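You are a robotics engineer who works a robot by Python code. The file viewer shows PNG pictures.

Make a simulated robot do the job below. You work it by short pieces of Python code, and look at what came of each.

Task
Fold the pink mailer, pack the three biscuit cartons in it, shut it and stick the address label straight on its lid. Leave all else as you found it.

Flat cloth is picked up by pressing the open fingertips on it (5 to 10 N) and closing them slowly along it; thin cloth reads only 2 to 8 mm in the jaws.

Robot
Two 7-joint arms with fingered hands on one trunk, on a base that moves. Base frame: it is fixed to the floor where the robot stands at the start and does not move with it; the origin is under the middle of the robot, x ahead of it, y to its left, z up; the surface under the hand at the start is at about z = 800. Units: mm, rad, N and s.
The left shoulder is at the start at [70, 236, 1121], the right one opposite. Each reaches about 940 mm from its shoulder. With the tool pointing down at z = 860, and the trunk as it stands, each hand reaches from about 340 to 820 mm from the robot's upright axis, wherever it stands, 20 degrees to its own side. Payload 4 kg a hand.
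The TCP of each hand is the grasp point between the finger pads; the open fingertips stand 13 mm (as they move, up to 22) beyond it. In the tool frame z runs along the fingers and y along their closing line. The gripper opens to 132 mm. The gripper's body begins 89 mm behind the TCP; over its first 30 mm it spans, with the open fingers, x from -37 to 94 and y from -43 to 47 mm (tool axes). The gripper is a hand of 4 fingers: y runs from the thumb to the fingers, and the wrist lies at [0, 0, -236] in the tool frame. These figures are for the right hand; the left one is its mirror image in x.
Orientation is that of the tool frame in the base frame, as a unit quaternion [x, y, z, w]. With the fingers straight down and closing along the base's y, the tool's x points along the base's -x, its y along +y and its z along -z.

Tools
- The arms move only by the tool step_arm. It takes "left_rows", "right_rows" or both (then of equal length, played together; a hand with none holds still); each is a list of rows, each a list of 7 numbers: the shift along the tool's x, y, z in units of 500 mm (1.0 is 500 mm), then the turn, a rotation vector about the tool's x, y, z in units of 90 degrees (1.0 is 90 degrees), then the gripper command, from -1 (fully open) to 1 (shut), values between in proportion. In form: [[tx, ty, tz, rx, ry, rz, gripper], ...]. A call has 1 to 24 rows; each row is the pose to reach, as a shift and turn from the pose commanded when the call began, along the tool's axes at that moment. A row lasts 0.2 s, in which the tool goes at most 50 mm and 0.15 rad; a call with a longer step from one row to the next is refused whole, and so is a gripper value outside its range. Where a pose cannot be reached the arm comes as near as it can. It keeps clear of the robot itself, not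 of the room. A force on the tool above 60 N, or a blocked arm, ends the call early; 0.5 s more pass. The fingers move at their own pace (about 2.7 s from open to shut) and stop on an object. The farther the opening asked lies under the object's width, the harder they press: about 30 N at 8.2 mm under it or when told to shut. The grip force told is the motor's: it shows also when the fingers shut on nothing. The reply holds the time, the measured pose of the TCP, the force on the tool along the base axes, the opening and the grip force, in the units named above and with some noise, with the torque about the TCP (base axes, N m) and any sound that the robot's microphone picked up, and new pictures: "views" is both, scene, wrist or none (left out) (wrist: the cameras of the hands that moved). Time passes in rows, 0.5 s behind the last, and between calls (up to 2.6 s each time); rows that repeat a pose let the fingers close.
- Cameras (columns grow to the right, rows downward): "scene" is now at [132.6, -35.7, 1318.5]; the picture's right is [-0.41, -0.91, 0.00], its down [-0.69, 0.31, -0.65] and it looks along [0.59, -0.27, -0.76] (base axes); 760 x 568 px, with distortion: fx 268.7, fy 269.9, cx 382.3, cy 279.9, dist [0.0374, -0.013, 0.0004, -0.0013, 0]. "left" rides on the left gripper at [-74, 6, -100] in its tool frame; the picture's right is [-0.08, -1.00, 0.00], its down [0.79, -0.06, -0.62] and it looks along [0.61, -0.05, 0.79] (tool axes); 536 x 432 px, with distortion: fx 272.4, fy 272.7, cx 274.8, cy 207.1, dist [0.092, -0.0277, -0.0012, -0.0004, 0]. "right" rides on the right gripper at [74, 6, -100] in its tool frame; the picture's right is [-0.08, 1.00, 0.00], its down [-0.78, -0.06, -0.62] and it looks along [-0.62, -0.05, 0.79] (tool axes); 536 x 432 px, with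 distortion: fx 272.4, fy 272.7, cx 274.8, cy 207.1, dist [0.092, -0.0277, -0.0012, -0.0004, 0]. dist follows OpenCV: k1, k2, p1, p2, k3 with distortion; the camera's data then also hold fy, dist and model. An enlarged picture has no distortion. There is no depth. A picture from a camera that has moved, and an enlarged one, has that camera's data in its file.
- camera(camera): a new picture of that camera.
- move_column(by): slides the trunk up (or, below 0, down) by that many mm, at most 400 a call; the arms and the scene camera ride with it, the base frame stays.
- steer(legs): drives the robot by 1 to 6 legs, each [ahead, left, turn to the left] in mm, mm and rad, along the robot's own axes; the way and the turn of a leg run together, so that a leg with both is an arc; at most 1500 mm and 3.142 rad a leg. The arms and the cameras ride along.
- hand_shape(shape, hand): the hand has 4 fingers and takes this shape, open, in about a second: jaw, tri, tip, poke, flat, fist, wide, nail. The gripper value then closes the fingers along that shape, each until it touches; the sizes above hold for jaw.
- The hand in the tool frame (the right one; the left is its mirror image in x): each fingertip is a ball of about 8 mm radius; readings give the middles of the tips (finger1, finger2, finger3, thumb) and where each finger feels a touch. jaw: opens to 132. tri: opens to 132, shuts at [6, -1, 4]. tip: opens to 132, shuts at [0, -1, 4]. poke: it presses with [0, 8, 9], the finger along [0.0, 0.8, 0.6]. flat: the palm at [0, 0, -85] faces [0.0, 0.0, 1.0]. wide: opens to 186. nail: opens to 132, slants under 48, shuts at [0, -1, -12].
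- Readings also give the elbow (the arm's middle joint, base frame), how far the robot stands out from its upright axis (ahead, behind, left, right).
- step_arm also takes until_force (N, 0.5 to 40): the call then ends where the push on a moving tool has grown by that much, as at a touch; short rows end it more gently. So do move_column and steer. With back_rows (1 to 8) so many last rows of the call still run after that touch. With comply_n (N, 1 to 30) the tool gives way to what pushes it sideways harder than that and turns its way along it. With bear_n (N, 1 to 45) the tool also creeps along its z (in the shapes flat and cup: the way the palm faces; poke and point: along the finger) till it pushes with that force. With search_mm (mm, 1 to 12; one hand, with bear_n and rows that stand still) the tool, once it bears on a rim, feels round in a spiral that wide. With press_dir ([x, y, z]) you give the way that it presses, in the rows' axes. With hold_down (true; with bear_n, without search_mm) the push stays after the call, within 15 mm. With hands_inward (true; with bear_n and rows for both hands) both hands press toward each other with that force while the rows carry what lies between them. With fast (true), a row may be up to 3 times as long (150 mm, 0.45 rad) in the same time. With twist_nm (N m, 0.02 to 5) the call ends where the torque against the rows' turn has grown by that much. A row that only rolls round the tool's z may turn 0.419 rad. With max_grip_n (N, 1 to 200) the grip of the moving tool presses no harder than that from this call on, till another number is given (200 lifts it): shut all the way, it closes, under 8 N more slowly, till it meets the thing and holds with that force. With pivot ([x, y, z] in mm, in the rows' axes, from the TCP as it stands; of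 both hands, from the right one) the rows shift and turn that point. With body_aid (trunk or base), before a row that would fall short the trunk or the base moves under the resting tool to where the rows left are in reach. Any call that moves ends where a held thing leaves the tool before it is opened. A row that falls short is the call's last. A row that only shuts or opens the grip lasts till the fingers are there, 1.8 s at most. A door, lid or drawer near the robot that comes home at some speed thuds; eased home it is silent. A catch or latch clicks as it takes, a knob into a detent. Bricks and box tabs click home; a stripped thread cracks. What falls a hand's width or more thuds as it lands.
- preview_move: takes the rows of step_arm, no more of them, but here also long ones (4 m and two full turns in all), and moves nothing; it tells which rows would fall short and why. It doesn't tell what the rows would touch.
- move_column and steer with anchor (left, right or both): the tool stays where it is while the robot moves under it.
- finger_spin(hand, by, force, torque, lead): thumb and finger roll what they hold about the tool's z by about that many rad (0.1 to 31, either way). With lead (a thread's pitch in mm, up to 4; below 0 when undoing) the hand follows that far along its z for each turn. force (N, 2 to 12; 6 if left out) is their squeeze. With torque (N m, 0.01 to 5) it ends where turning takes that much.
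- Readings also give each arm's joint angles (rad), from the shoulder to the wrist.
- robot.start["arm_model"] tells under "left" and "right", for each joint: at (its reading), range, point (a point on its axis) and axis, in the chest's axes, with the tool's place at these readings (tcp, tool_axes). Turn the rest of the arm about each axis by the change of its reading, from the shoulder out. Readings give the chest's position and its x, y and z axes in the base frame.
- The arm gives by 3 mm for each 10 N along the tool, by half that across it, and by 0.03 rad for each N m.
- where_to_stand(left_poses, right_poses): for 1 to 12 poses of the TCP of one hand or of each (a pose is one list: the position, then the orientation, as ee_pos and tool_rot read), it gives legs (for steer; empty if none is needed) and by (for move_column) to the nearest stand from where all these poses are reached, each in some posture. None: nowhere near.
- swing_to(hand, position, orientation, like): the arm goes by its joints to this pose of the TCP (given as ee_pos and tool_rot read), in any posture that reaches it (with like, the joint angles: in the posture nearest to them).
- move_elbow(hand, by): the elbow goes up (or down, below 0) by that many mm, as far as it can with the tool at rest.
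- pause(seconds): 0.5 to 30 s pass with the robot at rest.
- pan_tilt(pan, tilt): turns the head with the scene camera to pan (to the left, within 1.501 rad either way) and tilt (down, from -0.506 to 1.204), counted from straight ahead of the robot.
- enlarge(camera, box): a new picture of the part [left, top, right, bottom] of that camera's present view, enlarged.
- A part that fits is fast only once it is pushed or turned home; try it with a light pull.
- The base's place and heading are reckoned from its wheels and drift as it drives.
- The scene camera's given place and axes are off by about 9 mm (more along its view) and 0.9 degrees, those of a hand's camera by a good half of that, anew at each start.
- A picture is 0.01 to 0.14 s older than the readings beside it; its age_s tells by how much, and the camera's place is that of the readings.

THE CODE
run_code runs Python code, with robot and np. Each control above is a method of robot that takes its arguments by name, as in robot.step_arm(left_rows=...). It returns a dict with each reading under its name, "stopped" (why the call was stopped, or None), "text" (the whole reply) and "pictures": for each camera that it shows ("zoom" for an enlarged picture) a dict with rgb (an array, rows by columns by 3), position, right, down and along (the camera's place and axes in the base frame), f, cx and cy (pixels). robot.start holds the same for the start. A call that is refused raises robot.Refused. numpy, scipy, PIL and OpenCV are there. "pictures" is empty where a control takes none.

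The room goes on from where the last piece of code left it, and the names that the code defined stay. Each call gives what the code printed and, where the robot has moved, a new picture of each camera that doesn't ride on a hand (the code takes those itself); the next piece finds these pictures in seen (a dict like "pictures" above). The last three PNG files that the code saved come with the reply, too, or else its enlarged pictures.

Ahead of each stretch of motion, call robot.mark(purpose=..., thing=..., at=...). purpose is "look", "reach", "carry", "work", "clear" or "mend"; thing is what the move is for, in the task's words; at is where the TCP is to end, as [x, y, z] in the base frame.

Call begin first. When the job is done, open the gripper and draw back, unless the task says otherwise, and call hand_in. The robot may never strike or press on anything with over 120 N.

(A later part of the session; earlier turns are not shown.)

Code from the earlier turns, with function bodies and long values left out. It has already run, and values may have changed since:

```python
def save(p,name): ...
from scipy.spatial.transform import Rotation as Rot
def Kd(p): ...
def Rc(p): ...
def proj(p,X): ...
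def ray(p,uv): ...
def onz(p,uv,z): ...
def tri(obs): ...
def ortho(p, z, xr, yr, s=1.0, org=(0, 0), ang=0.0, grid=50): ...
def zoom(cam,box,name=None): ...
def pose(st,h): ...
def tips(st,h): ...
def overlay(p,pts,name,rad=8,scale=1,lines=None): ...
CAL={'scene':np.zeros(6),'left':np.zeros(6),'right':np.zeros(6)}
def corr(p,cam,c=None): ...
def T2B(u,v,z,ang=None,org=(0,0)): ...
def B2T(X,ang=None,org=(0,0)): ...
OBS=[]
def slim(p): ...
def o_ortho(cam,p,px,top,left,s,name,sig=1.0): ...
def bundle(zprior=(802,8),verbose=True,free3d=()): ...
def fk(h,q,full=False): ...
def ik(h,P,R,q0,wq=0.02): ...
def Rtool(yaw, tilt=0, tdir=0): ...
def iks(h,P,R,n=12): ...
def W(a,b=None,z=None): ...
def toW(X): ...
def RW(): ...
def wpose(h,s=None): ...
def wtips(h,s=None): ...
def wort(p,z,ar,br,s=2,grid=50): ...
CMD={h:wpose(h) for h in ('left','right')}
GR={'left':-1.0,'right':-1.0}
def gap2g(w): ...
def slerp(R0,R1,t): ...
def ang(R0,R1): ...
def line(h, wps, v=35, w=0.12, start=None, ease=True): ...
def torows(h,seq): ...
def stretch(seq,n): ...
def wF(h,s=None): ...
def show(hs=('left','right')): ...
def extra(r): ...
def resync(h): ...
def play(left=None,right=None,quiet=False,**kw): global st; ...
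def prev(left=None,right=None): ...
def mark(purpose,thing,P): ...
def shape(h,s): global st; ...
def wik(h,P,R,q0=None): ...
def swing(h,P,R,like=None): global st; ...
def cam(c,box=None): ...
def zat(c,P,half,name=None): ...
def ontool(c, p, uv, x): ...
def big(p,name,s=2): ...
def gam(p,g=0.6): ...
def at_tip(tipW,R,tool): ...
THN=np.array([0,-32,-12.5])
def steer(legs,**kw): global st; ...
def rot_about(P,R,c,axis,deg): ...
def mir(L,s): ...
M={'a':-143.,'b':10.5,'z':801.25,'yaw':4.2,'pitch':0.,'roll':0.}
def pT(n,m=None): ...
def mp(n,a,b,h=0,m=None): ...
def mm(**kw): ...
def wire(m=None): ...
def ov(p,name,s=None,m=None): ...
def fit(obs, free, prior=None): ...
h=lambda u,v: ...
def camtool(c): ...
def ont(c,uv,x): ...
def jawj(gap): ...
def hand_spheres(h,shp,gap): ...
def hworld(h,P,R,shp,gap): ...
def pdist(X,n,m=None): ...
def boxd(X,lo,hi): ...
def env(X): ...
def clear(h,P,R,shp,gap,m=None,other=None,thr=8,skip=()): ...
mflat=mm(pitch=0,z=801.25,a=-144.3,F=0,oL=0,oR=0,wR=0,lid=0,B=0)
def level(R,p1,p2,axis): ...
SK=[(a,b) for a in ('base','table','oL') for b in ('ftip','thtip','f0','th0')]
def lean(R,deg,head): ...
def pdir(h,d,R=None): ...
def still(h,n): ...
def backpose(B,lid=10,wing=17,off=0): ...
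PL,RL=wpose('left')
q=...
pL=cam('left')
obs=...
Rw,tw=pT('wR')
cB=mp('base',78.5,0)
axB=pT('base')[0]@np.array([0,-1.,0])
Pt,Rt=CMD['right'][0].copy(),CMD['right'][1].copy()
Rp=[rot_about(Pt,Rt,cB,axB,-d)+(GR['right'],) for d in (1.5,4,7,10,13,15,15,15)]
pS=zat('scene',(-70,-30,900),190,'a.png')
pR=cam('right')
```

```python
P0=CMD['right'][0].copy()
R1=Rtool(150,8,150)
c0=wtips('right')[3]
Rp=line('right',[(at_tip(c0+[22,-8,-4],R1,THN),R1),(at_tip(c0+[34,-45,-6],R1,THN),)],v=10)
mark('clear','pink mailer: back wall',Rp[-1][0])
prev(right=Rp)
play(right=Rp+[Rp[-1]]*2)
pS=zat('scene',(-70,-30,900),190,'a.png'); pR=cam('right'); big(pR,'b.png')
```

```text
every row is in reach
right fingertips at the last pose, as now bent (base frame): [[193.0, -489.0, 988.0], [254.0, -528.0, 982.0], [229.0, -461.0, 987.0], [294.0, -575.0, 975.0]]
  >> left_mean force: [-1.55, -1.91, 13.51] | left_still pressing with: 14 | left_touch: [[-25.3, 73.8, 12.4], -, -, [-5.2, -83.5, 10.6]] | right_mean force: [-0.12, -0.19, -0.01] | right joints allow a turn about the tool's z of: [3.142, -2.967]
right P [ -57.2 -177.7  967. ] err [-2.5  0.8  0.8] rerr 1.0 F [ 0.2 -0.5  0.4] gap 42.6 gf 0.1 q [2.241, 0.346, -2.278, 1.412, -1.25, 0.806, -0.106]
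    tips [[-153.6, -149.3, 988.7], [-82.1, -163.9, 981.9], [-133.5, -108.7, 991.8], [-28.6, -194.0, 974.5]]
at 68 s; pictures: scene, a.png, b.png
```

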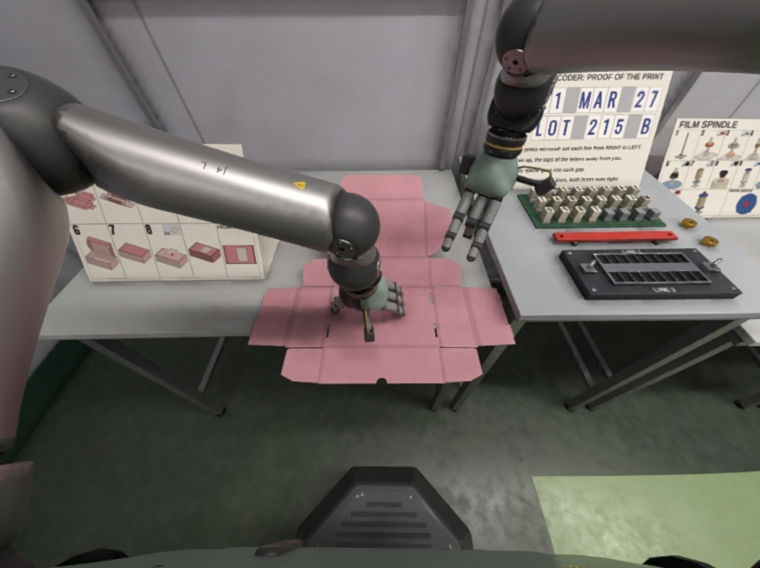

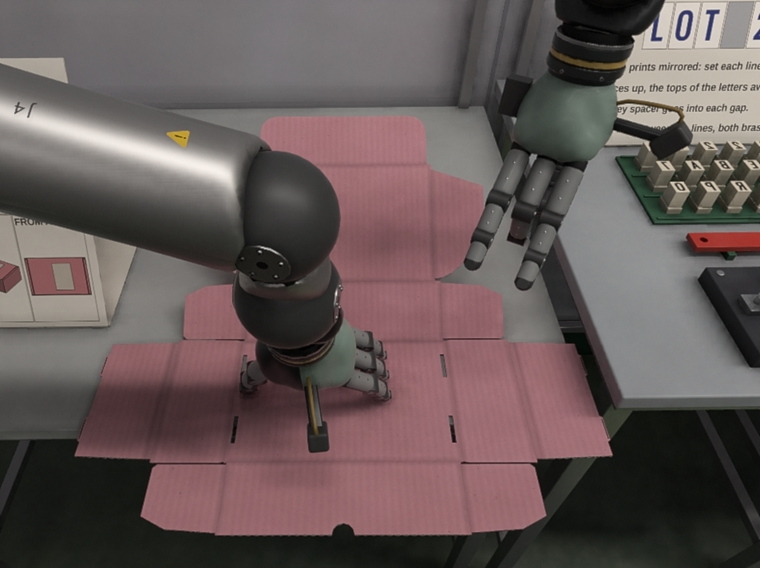

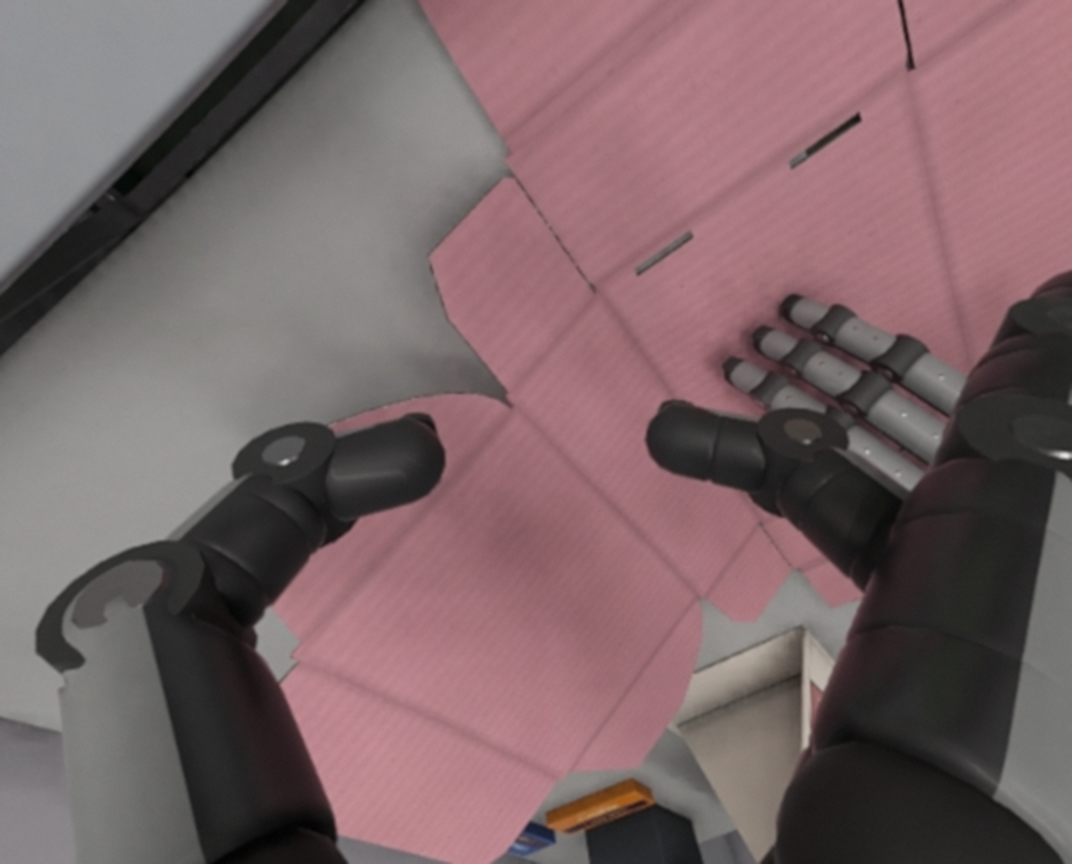

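```python
obs=[(pS,(443,365),'base',42,-117),(pS,(452,428),'base',-42,-117),(pS,(235,429),'base',-42,117),(pS,(76,457),'iL',-74,278),(pS,(611,455),'iR',-74,-278),(pS,(185,296),'BeL',137,194.5),(pS,(502,295),'BeR',137,-194.5),(pS,(482,186),'wR',280,-178),(pS,(430,166),'lid',309.5,-112.5),(pS,(434,280),'lid',156,-112.5),
 (pR,h(664,253),'base',42,-117),(pR,h(825,141),'base',-42,-117),(pR,h(430,259),'BeR',137,-194.5),(pR,h(512,406),'lid',156,-112.5),(pR,h(293,657),'lid',309.5,-112.5),(pR,h(562,778),'lid',309.5,112.5),(pR,h(641,769),'wL',280,178)]
M.update(B=35)
fit(obs,['a','b','yaw','B','lid','wR'])
ov(pS,'a.png'); ov(pR,'b.png')
z=cam('right',[230,360,400,432]); big(z,'c.png')
```

```text
{'a': -150.9, 'b': 8.6, 'yaw': 0.7, 'B': 28.8, 'lid': 1.4, 'wR': -2.0}
res mm [ 0.6  0.1  0.6  0.7 -0.8  0.3 -0.8  0.   1.9  0.7  1.4 -0.6 -1.  -1.1 -0.  -0.   0.5 -2.6  0.1 -0.5  0.2  0.5  0.6  0.1 -0.6  0.4  0.9  1.1  0.7  0.7  1.7
 -0.  -3.3 -2.8]
at 68 s; pictures: a.png, b.png, c.png
```

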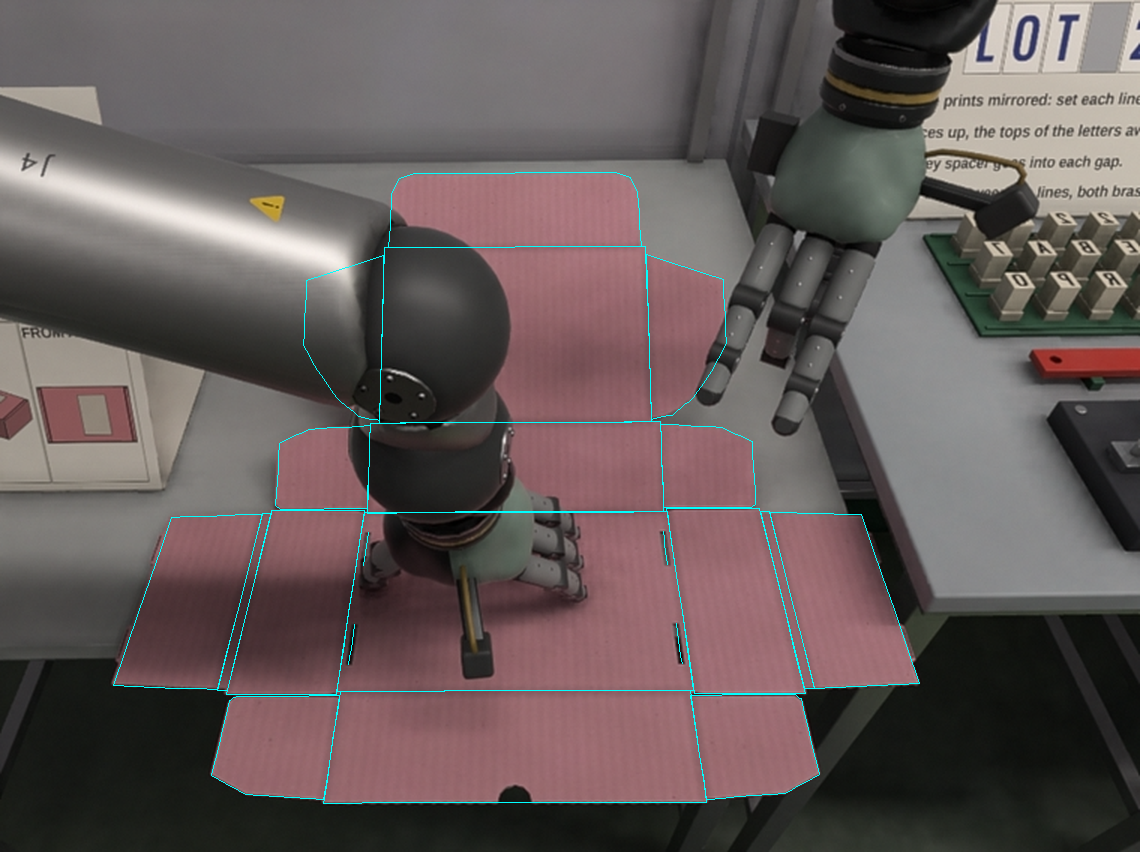

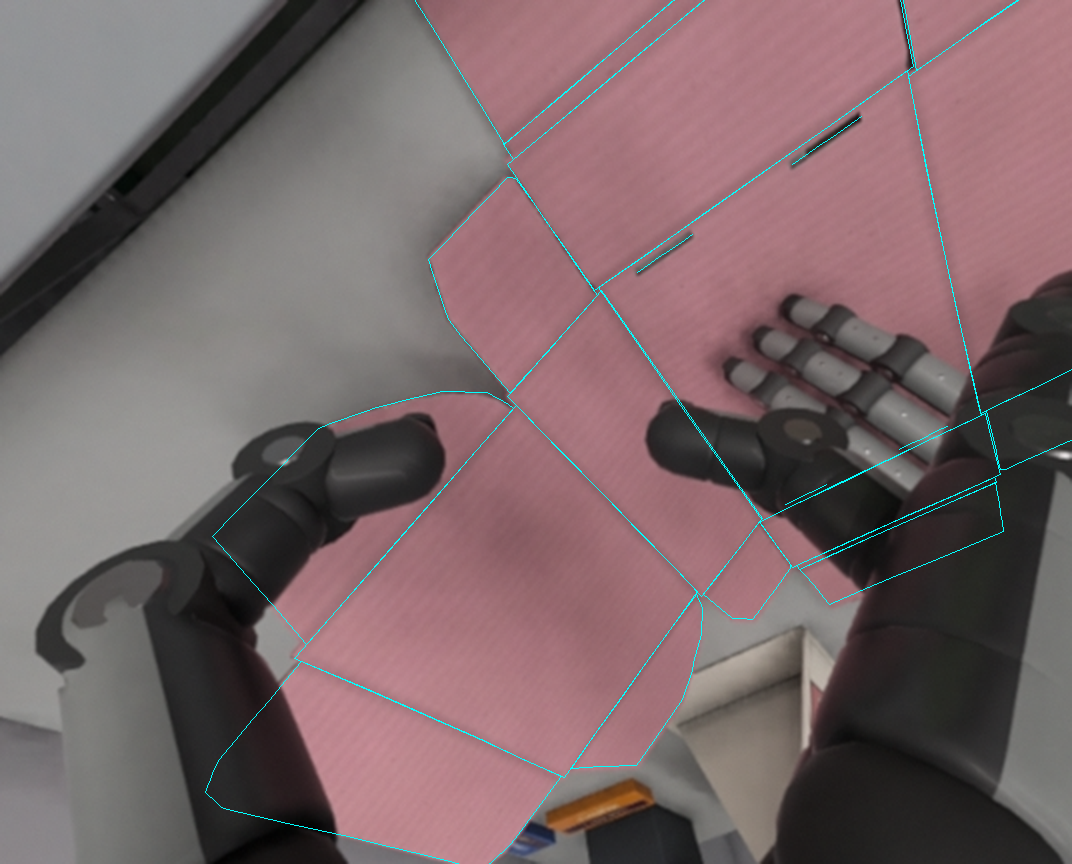

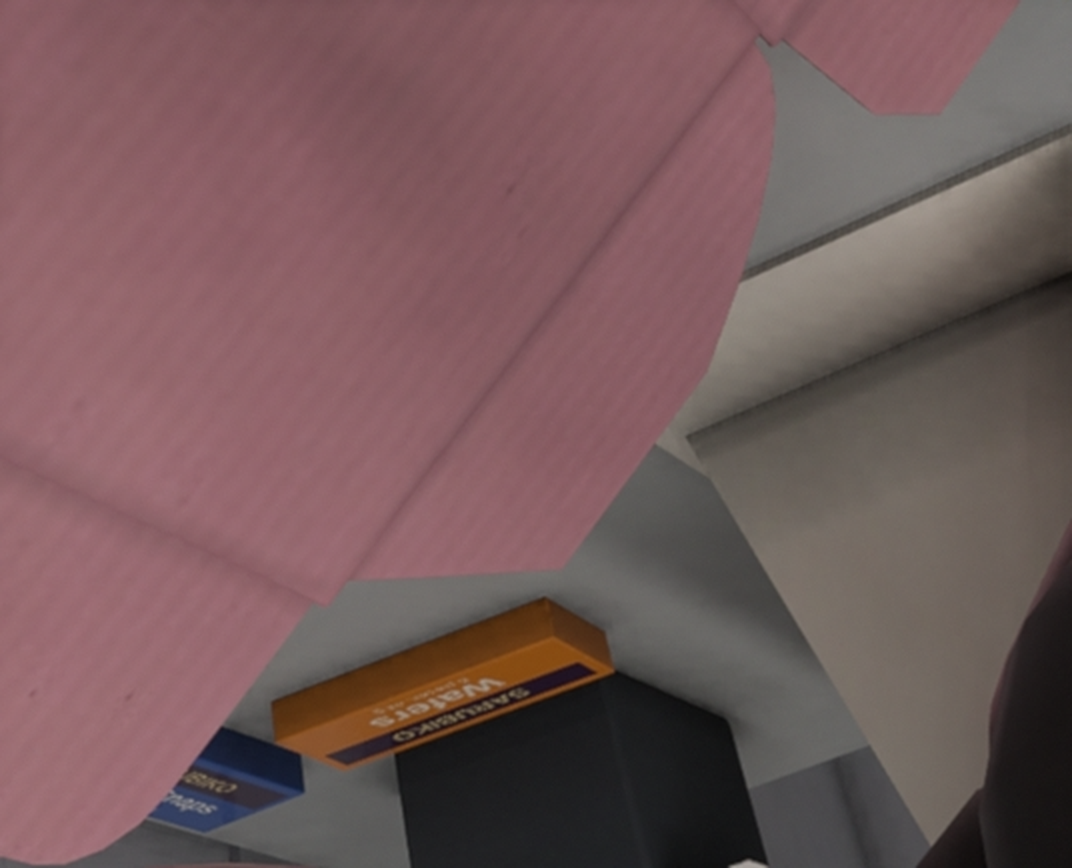

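```python
FN=np.array([0,30.2,-11])
M.update(wR=0,lid=1)
def frontpose(F,rad=-144,bb=-103):
    m=mm(F=F); c=mp('F',rad,bb,-9.25,m)
    tau=np.interp(F,[0,60,120,170],[22,15,5,-3])
    R=Rtool(180.7,tau,0.7); return at_tip(c,R,FN),R,m
Ph=mp('base',38,38); Ph[2]=815.5; Rh=Rtool(-89.3,0.8,-90)
q=[2.1,.3,-2.1,2.2,-1.1,0,.3]
for F in (0,20,45,70,90,120,150,170):
    P,R,m=frontpose(F); q,e,mg,el=wik('right',P,R,q)
    print(F,P,q,round(e,1),round(mg,2),clear('right',P,R,'nail',44,m,('left',Ph,Rh,'jaw',132)),'L',clear('left',Ph,Rh,'jaw',132,m,thr=10,skip=SK))
P,R,m=frontpose(0)
Rp=line('right',[((-190,-165,935),),(P+[-26,-5,35],R),(P+[-24,0,-2],),(P+[0,0,-2],)])
prev(right=Rp)
```

```text
0 [-261.5  -95.7  793.1] [ 2.   0.2 -2.2  2.5 -1.1 -0.4  0.6] 0.0 0.03 {'F:f0': 1.3, 'F:f1': 5.6, 'F:ftip': -0.1, 'F:thtip': 6.2} L {}
20 [-260.7  -95.7  814.8] [ 2.1  0.3 -2.1  2.5 -1.1 -0.3  0.5] 0.0 0.03 {'F:f0': 4.6, 'F:ftip': -0.1} L {}
45 [-248.9  -95.6  839.2] [ 2.1  0.3 -2.1  2.4 -1.1 -0.1  0.4] 0.0 0.07 {'F:ftip': -0.2} L {}
70 [-227.3  -95.3  855.9] [ 2.2  0.4 -2.   2.3 -1.1  0.   0.3] 0.0 0.17 {'F:ftip': -0.2} L {}
90 [-205.7  -95.1  861.2] [ 2.1  0.4 -2.1  2.2 -1.1  0.1  0.2] 0.0 0.28 {'F:ftip': -0.2} L {}
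120 [-172.3  -94.7  854.3] [ 2.1  0.4 -2.1  2.  -1.1  0.2  0. ] 0.0 0.36 {'F:ftip': -0.2} L {}
150 [-145.8  -94.4  831.1] [ 2.   0.4 -2.1  1.9 -1.1  0.3 -0.1] 0.0 0.36 {'F:f0': 8.0, 'F:ftip': -0.1, 'hand:block': 7.2} L {}
170 [-135.7  -94.2  809.2] [ 2.   0.3 -2.1  1.8 -1.1  0.3 -0.2] 0.0 0.36 {'base:th0': 7.9, 'F:f0': 5.4, 'F:ftip': -0.0, 'hand:block': 4.8} L {'F:ftip': 9.6}
right hand would fall short: row 11, 12, 13, 14 (row 11: joint 4 at its end (1 is at the shoulder); short by 14.0 mm and 0.07 rad; another posture of the arm reaches the last pose; with body_aid the robot looks for a place from which the rows are in reach)
right fingertips at the last pose, as now bent (base frame): [[13.0, -391.0, 758.0], [80.0, -391.0, 787.0], [25.0, -346.0, 759.0], [134.0, -410.0, 812.0]]
at 68 s; pictures: scene
```

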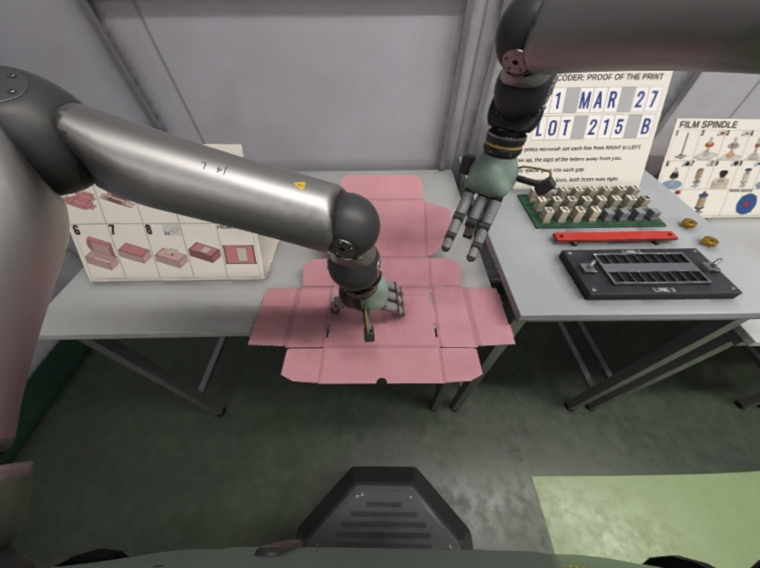

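```python
def frontpose(F,rad=-144,bb=-70,off=0):
    m=mm(F=F); c=mp('F',rad,bb,-9.25-off,m)
    tau=np.interp(F,[0,60,120,170],[23,15,5,-3])
    R=lean(Rtool(180.7,tau,0.7),np.interp(F,[0,40,130],[0,3,18]),90); return at_tip(c,R,FN),R,m
Ph=mp('base',24,34); Ph[2]=815.5
for F in (0,45,90,120,150):
    P,R,m=frontpose(F)
    print(F,P,clear('right',P,R,'nail',44,m,('left',Ph,Rh,'jaw',132)),'L',clear('left',Ph,Rh,'jaw',132,m,thr=10,skip=SK))
P,R,m=frontpose(0)
mark('reach','pink mailer: front wall',P+[-24,0,0])
Lp=line('left',[((-139,38,832),),(Ph+[60,0,28],Rh)],v=20)
Rp=line('right',[((-150,-160,925),),(P+[34,-8,70],R)],v=30)
for p_,r_,g_ in Lp: 
    c=clear('left',p_,r_,'jaw',132,M,thr=5,skip=SK)
    if c: print('L',p_,c)
for p_,r_,g_ in Rp: 
    c=clear('right',p_,r_,'nail',44,M,('left',*Lp[-1][:2],'jaw',132),thr=5)
    if c: print('R',p_,c)
prev(left=Lp,right=Rp)
```

```text
0 [-261.9  -62.7  793.7] {'F:f0': 1.5, 'F:f1': 5.8, 'F:ftip': -0.1, 'F:thtip': 7.2} L {}
45 [-249.3  -62.5  839.4] {'F:ftip': -0.2} L {}
90 [-206.1  -61.   861.3] {'F:ftip': -0.2} L {}
120 [-172.7  -59.3  854.7] {'F:ftip': -0.2, 'hand:th0': 4.3, 'hand:thtip': 4.5} L {}
150 [-146.2  -58.   831.8] {'F:f0': 7.8, 'F:ftip': -0.1, 'hand:ftip': 1.0, 'hand:th0': -7.6, 'hand:th1': -1.6, 'hand:thtip': -6.6} L {'F:f0': 3.3, 'F:f1': 2.8}
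every row is in reach
left fingertips at the last pose, as now bent (base frame): [[293.0, -399.0, 840.0], [315.0, -407.0, 840.0], [336.0, -415.0, 839.0], [368.0, -267.0, 836.0]]
right fingertips at the last pose, as now bent (base frame): [[53.0, -379.0, 829.0], [120.0, -378.0, 859.0], [65.0, -334.0, 831.0], [173.0, -397.0, 885.0]]
at 68 s; pictures: scene
```

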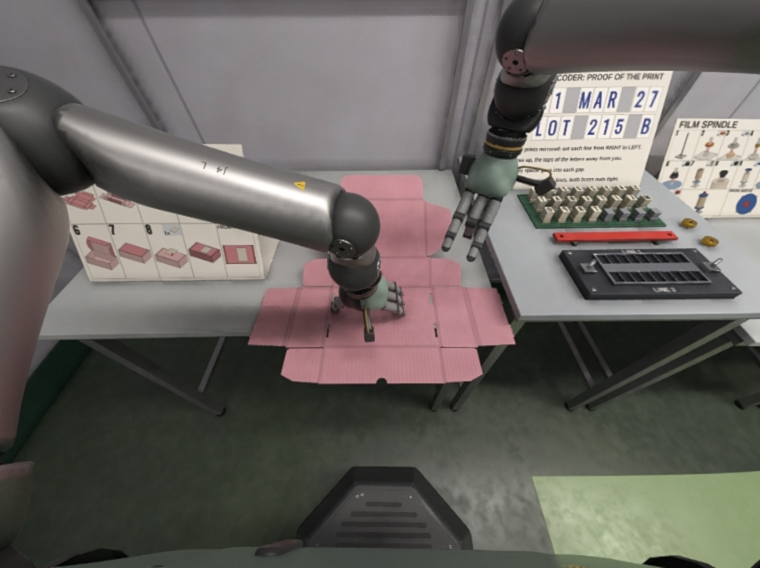

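```python
Rp=line('right',[((-150,-160,925),),(P+[34,-14,70],R)],v=30)
play(left=Lp,right=Rp,quiet=True)
steer([[-60,0,0]]); show()
pS=zat('scene',(-100,0,820),170,'a.png'); pR=cam('right'); pL=cam('left')
ov(pS,'a.png'); ov(pR,'b.png'); ov(pL,'c.png')
```

```text
>> left joints allow a turn about the tool's z of: [4.538, -1.745] | right joints allow a turn about the tool's z of: [2.443, -3.491]
robot [-700.6   -5.1    0. ] 0.006000000000000005 None
left P [-126.3   45.6  842.8] err [ 0.2  1.7 -1.3] rerr 1.5 F [0.6 0.6 0.4] gap 132.2 gf 0.1 q [1.888, 0.222, -1.96, 1.464, -1.248, 0.353, 1.253]
    tips [[-148.6, -29.0, 841.0], [-125.5, -28.4, 841.3], [-102.4, -28.3, 840.0], [-126.8, 120.4, 836.0]]
right P [-286.7  -76.8  860.5] err [-0.3 -1.2 -3.1] rerr 0.7 F [ 0.1 -0.5 -0.5] gap 42.6 gf 0.1 q [2.218, 0.241, -2.053, 2.454, -1.122, -0.178, 0.531]
    tips [[-381.3, -101.5, 828.7], [-318.8, -77.7, 858.5], [-385.7, -56.3, 829.6], [-262.4, -76.4, 884.0]]
at 73 s; pictures: scene, a.png, b.png, c.png
```

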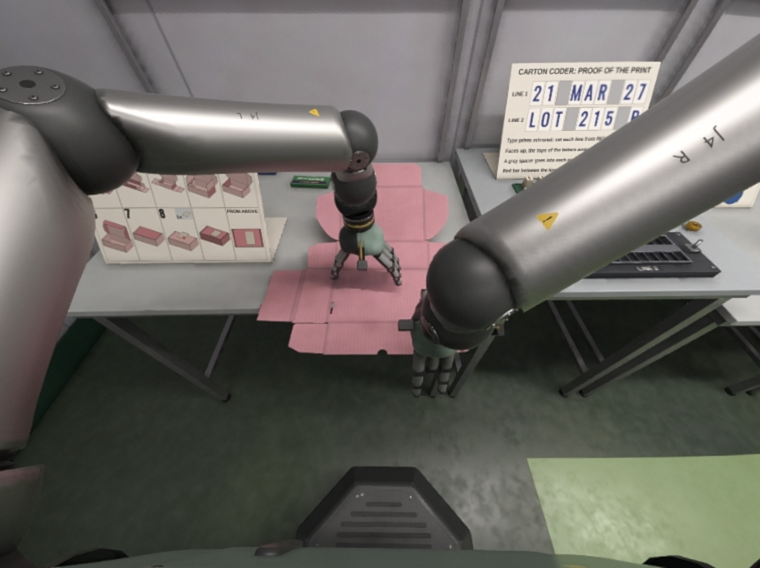

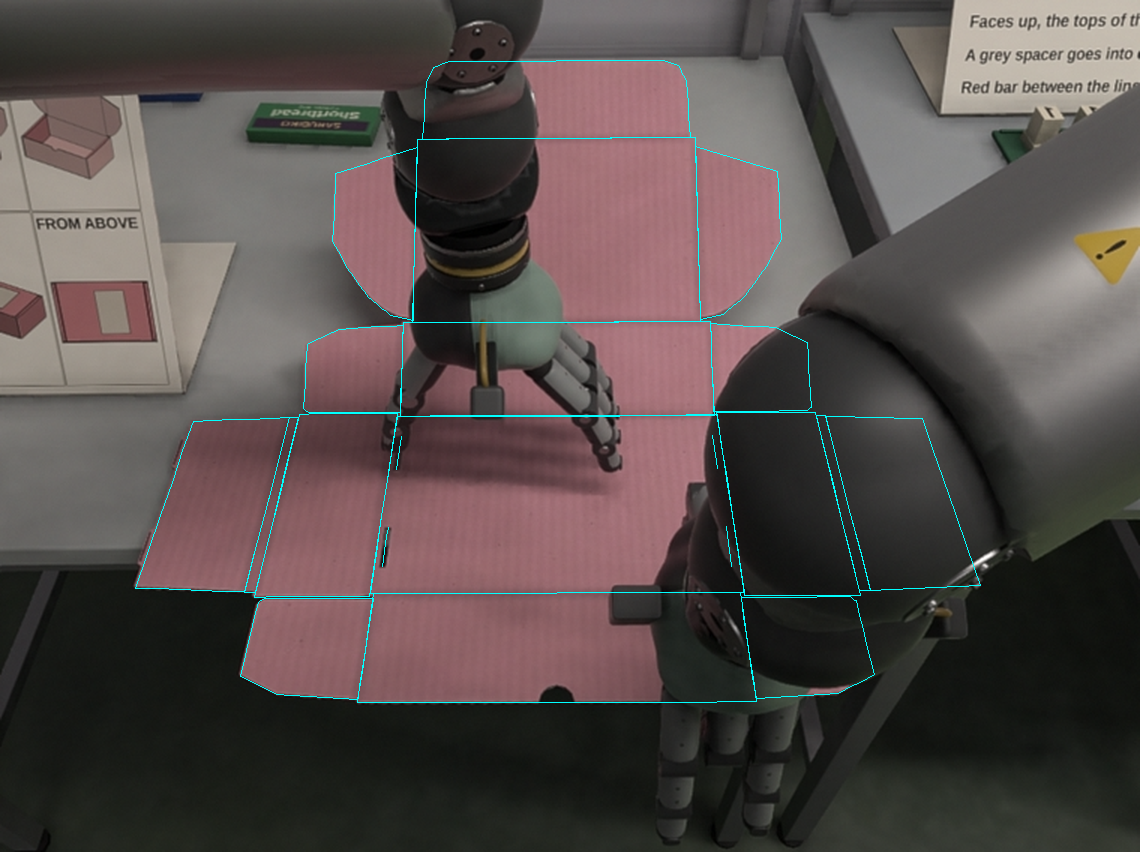

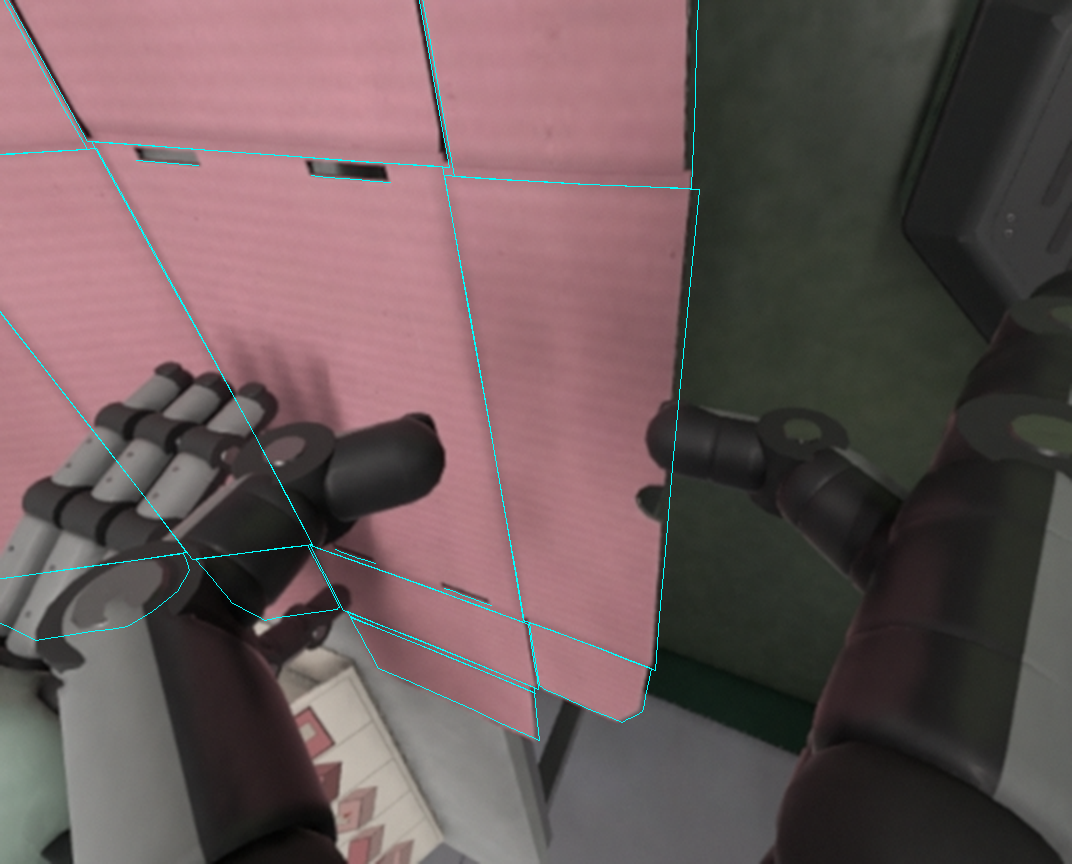

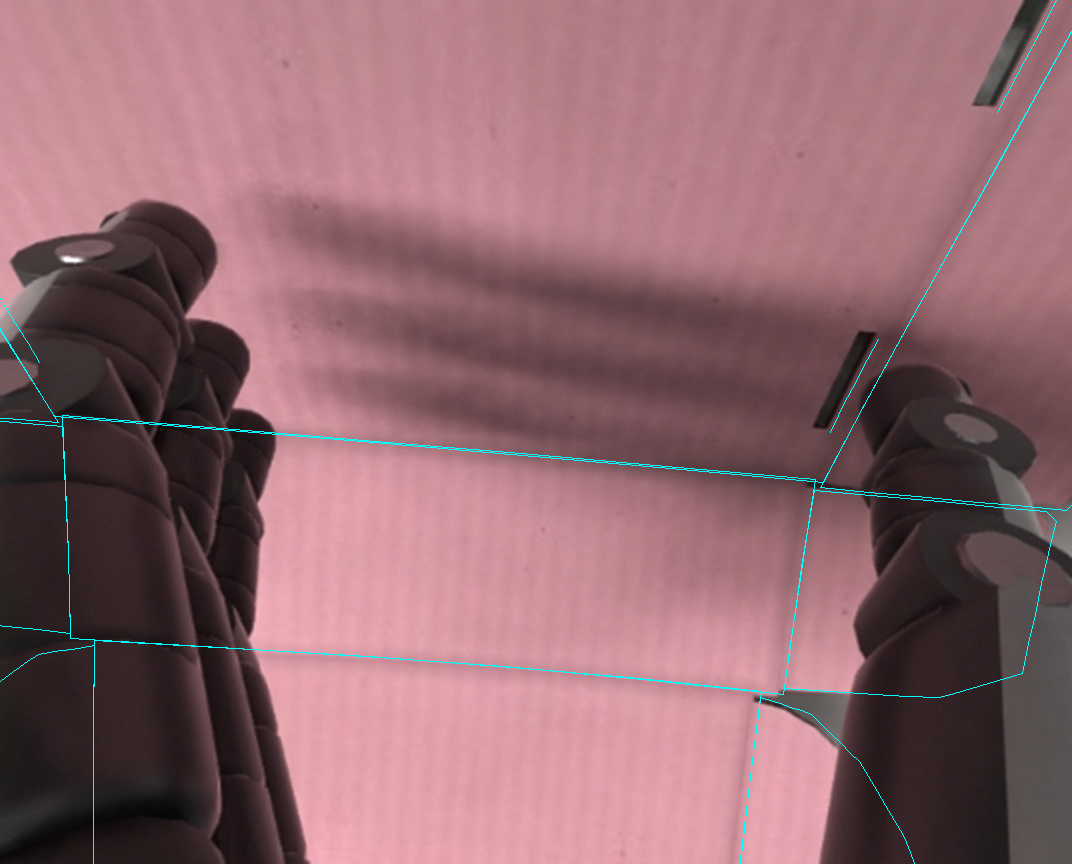

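```python
def uncorr(p,c):
    # back to the pose as the robot gave it
    cc=CAL[c]; R=Rot.from_rotvec(np.radians(cc[3:])).as_matrix().T@Rc(p); q=slim(p)
    q['right'],q['down'],q['along']=R; q['position']=p['position']-cc[:3]@R; return q
RAW=[]
def addobs(c,p,uv,X,sig): RAW.append((c,uncorr(p,c),np.array(uv,float),X,sig))
def both(name,pt,obsl):
    addobs('scene',pS,proj(pS,W(mp(*pt,1.25)))[0],name,1.0)
    for c,p,uv in obsl: addobs(c,p,uv,name,0.8)
both('A_RF',('base',42,-117),[('right',pR,h(167,155))])
both('A_RN',('base',-42,-117),[('right',pR,h(347,169))])
both('A_LN',('base',-42,117),[('right',pR,h(465,591))])
both('A_LF',('base',42,117),[('left',pL,h(845,379))])
both('A_LNf',('base',-26,117),[('left',pL,h(986,104))])
both('A_FL',('F',-154.5,120),[('right',pR,h(654,668))])
both('A_FR',('F',-154.5,-120),[('right',pR,h(690,171))])
both('*A_lid',('lid',156,112.5),[('left',pL,h(756,698))])
for o in obs:
    if o[0] is obs[0][0]: continue
pS0,pR0=obs[0][0],obs[-1][0]
for i,o in enumerate(obs):
    if o[0] is pR0:
        nm=('B_' if o[2]=='base' else '*B_')+str(i)
        addobs('right',pR0,o[1],nm,0.8); addobs('scene',pS0,proj(pS0,W(mp(o[2],o[3],o[4],1.25)))[0],nm,1.5)
OBS+=RAW; RAW=[]
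old={k:v.copy() for k,v in CAL.items()}
P_,zb=bundle(zprior=(802.5,1))
pS=zat('scene',(-100,0,820),170); pR=cam('right'); pL=cam('left')
ov(pS,'a.png'); ov(pR,'b.png'); ov(pL,'c.png')
```

```text
{'scene': array([ -1.29, -14.56,   9.02,  -0.43,   0.57,   0.43]), 'left': array([-0.45,  2.3 ,  6.73, -0.33,  0.84,  0.29]), 'right': array([ 1.24, -5.74, -2.75, -0.24,  0.01,  0.27])} z 801.9319034984379 sd [1.86 1.6  0.87 0.16 0.18 0.11 1.07 1.2  1.06 0.38 0.21 0.28 1.08 0.99 0.88 0.17 0.2  0.14 0.76] cost 17.70697053695409
[[-0.18  0.04 -0.19 -0.21 -0.21 -0.1   0.26  0.37  0.46  0.28 -0.37  0.29 -0.18  0.01 -0.23 -0.16 -0.13 -0.03  0.22  0.2   0.08  0.21 -0.23  0.2  -0.33  0.06
  -0.83 -0.09  0.03 -0.46 -0.41 -0.91 -0.95 -0.56 -0.67 -0.37 -0.42 -0.57  0.25 -0.26 -0.59 -0.2  -0.07 -0.17  0.15 -0.01  0.57  0.36  0.41  0.12  0.19  0.05
   0.    0.08  0.95  0.46  0.52  0.25 -0.17 -0.48 -0.07 -0.49  0.02 -0.21 -0.01  0.03  0.04 -0.01  0.07 -0.    0.08 -0.02]
 [ 0.17  0.07  0.44 -0.14 -0.26 -0.24  0.09  0.55 -0.56  0.05 -0.05  0.31  0.03  0.05  0.17 -0.21 -0.29 -0.19  0.21  0.57 -0.36  0.14 -0.11  0.28 -0.35  0.04
   0.81  0.53  1.07  0.12  0.27 -0.28 -1.48 -0.89 -0.65 -0.78 -1.26 -0.61 -0.26 -0.19 -0.37 -0.1   0.3   0.05 -0.02  0.07 -0.66  0.81  1.28  0.46  0.72  0.17
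  -0.09  0.01 -1.59  0.4  -0.45 -0.19 -0.18  0.18 -0.22 -0.13 -0.12 -0.25  0.02  0.05 -0.09 -0.29 -0.15 -0.35 -0.2  -0.39]]
at 73 s; pictures: a.png, b.png, c.png
```

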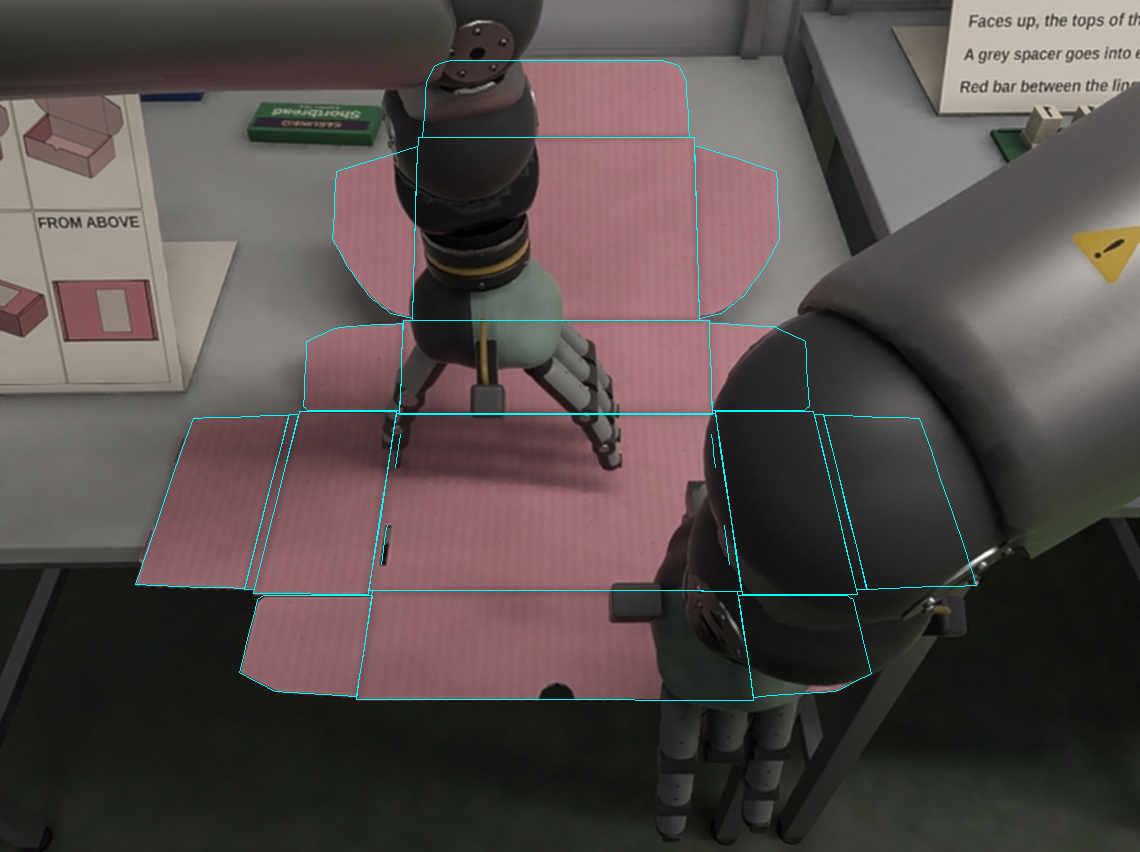

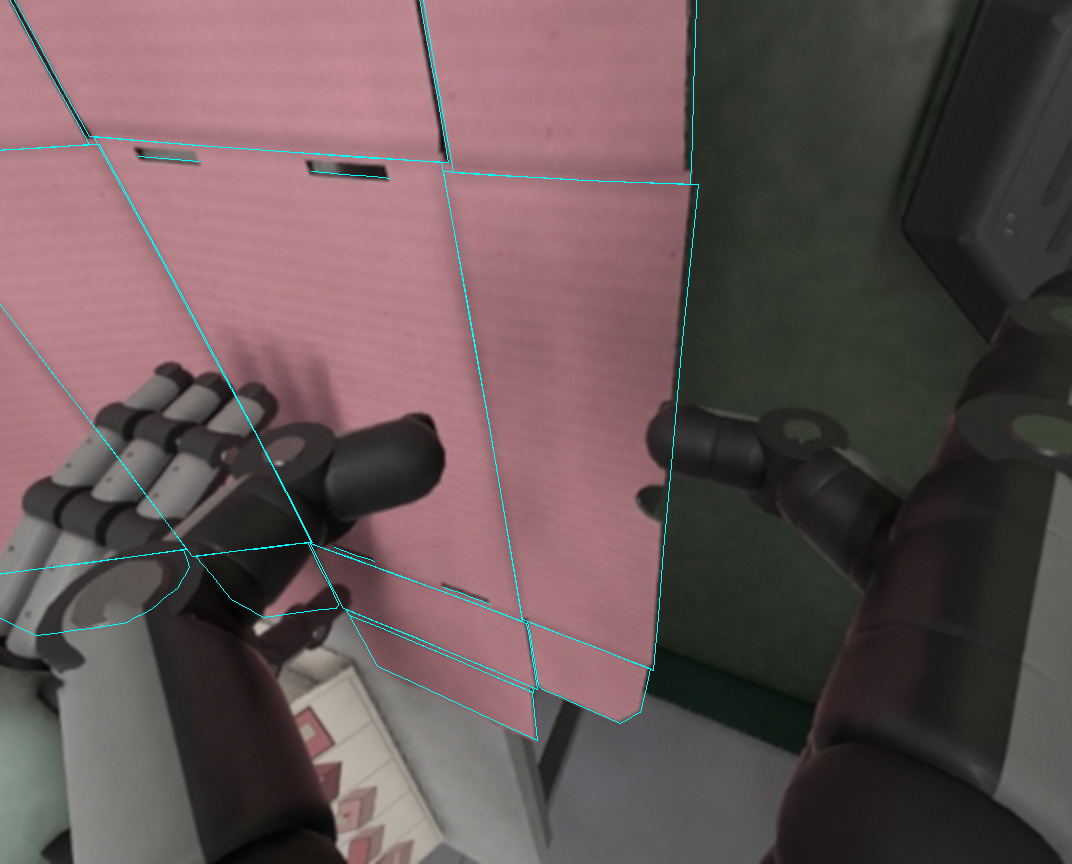

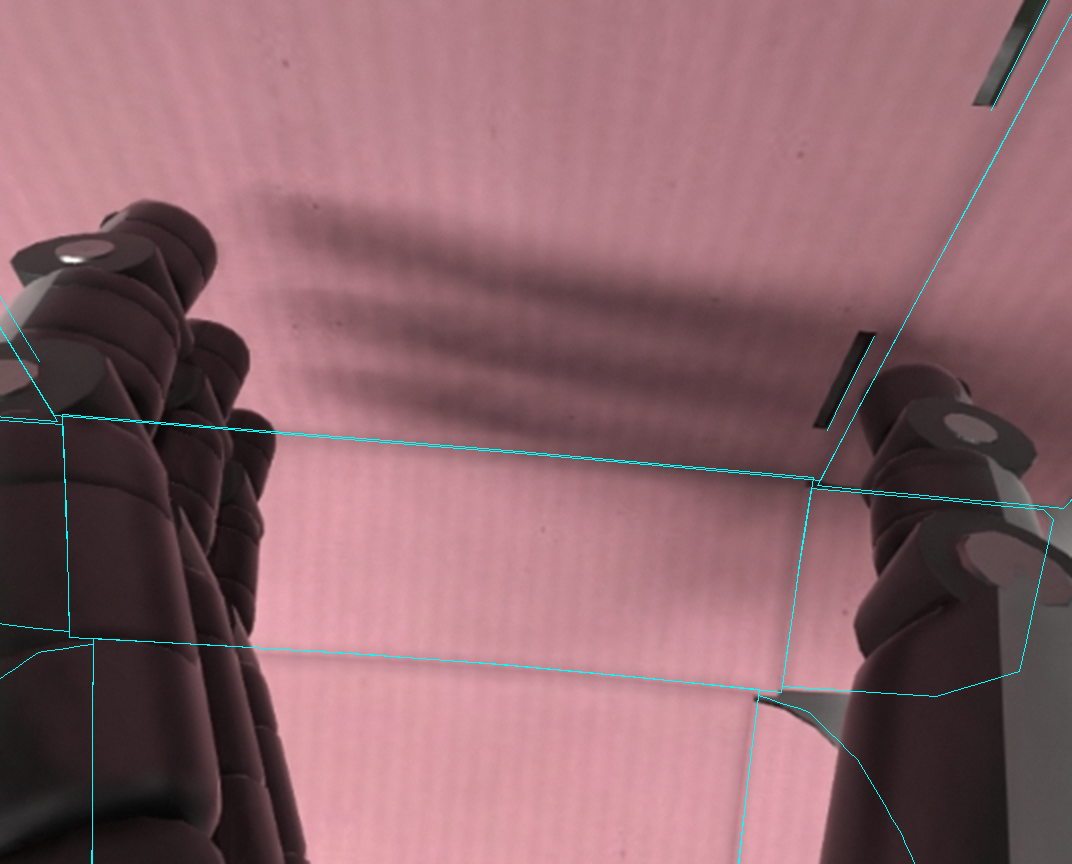

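```python
def sync(*hs):
    for h_ in hs or ('left','right'): CMD[h_]=wpose(h_)
sync()
M.update(b=7.3,a=-150.5,F=2,yaw=0.9)
Ph=mp('base',24,34); Ph[2]=815.5; Rh=Rtool(-89.1,0.8,-90)
P,R,m=frontpose(2,bb=-80)
mark('reach','pink mailer: front wall edge',P)
Rp=line('right',[(P+[-24,0,10],R),(P+[-22,0,-3],),(P+[0,0,-2],)],v=14)
Lp=line('left',[(Ph+[0,0,1],Rh)],v=5)
play(left=Lp,right=Rp)
mark('work','pink mailer: hold its base down',Ph)
play(left=[(Ph+[0,0,-3],Rh,-1)]*5,bear_n=28,hold_down=True)
big(cam('right'),'a.png')
```

```text
>> left_touch: [-, -, -, [-0.3, -75.1, 11.6]] | left joints allow a turn about the tool's z of: [4.538, -1.745] | right joints allow a turn about the tool's z of: [2.618, -3.491]
left P [-127.2   40.7  816.5] err [-0.1 -1.   0. ] rerr 0.5 F [1.  0.5 1.1] gap 132.2 gf 0.0 q [1.845, 0.187, -1.981, 1.447, -1.236, 0.307, 1.267]
    tips [[-149.6, -33.8, 812.3], [-126.5, -33.3, 812.8], [-103.4, -33.2, 811.7], [-127.5, 115.6, 811.9]]
right P [-262.3  -76.1  794.8] err [-0.9 -1.5  1. ] rerr 0.2 F [0.3 0.1 0.2] gap 42.6 gf 0.0 q [2.039, 0.215, -2.18, 2.313, -1.059, -0.34, 0.414]
    tips [[-357.8, -99.7, 765.0], [-294.4, -76.6, 793.5], [-361.8, -54.4, 766.4], [-237.4, -76.0, 817.8]]
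  >> left_mean force: [-1.86, 1.45, 24.95] | left_still pressing with: 28 | left_touch: [[-22.7, 73.9, 11.4], [-1.1, 77.4, 11.5], [22.9, 73.6, 11.1], [-1.1, -80.2, 8.9]] | right_mean force: [-0.18, 0.04, 0.09] | left joints allow a turn about the tool's z of: [4.538, -1.745]
left P [-125.8   39.1  813.4] err [-0.5  0.2  7.9] rerr 0.0 F [-3.2  1.1 26.2] gap 130.1 gf 0.1 q [1.833, 0.18, -1.983, 1.428, -1.232, 0.304, 1.258]
    tips [[-148.0, -35.5, 809.9], [-125.0, -34.8, 809.9], [-102.5, -34.4, 809.7], [-126.7, 117.2, 810.5]]
at 76 s; pictures: scene, a.png
```

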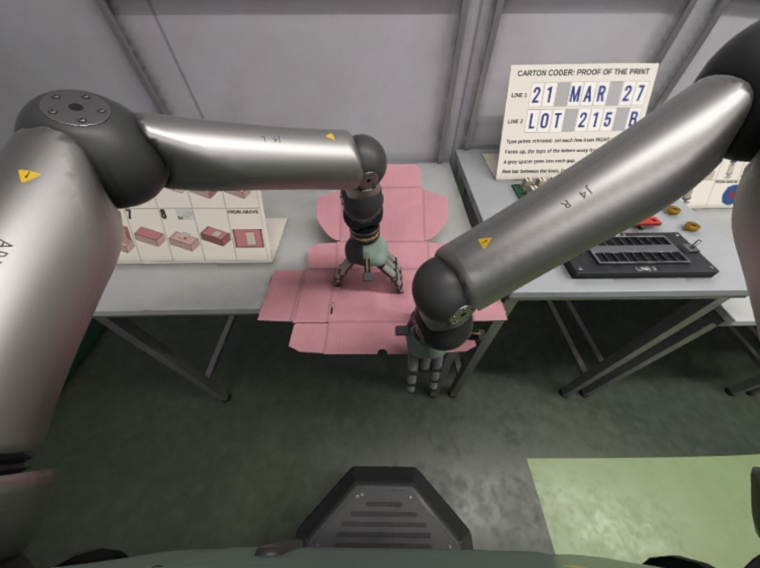

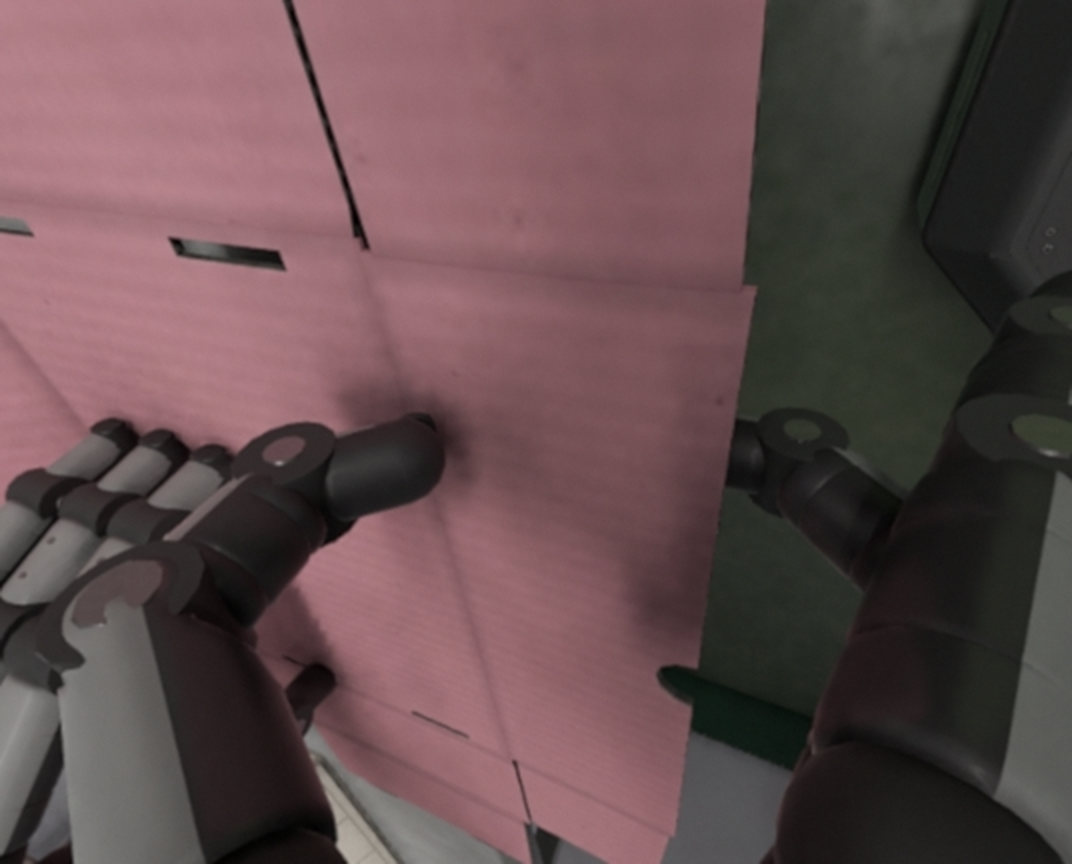

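```python
def fp(F,off=0): return frontpose(F,rad=np.interp(F,[0,40],[-143.5,-140]),bb=-80,off=off)[:2]+(GR['right'],)
Rp=[fp(F) for F in (5,10,17,25,34,44,54,64,74,84,90,90,90)]
mark('work','pink mailer: front wall',fp(148)[0])
play(right=Rp); show(['left'])
pR=cam('right'); ov(pR,'a.png',m=mm(F=88))
```

```text
>> left_mean force: [-0.17, 2.02, 29.2] | left_still pressing with: 28 | left_touch: [[-24.7, 75.6, 11.1], [-0.4, 75.0, 10.5], [22.6, 74.0, 11.4], [0.7, -77.1, 10.3]] | right_mean force: [-3.64, 1.08, -1.29] | right_touch: [-, [-0.4, 22.2, -11.2], -, -] | right joints allow a turn about the tool's z of: [3.142, -3.142]
right P [-205.9  -71.6  859.6] err [-0.5  1.   2.3] rerr 0.3 F [-3.6  0.5 -0.9] gap 41.4 gf 0.0 q [2.11, 0.511, -2.108, 2.087, -0.915, 0.112, -0.009]
    tips [[-305.5, -93.3, 846.8], [-235.0, -73.2, 866.3], [-309.2, -49.3, 857.6], [-178.3, -75.5, 877.4]]
left P [-125.1   40.2  813.6] err [0.3 1.3 8.1] rerr 0.6 F [-0.7  1.5 29.3] gap 131.7 gf 0.1 q [1.836, 0.176, -1.983, 1.424, -1.237, 0.305, 1.264]
    tips [[-147.1, -36.0, 808.8], [-123.6, -33.7, 809.7], [-101.1, -33.1, 809.5], [-126.6, 116.9, 809.6]]
at 79 s; pictures: scene, a.png
```

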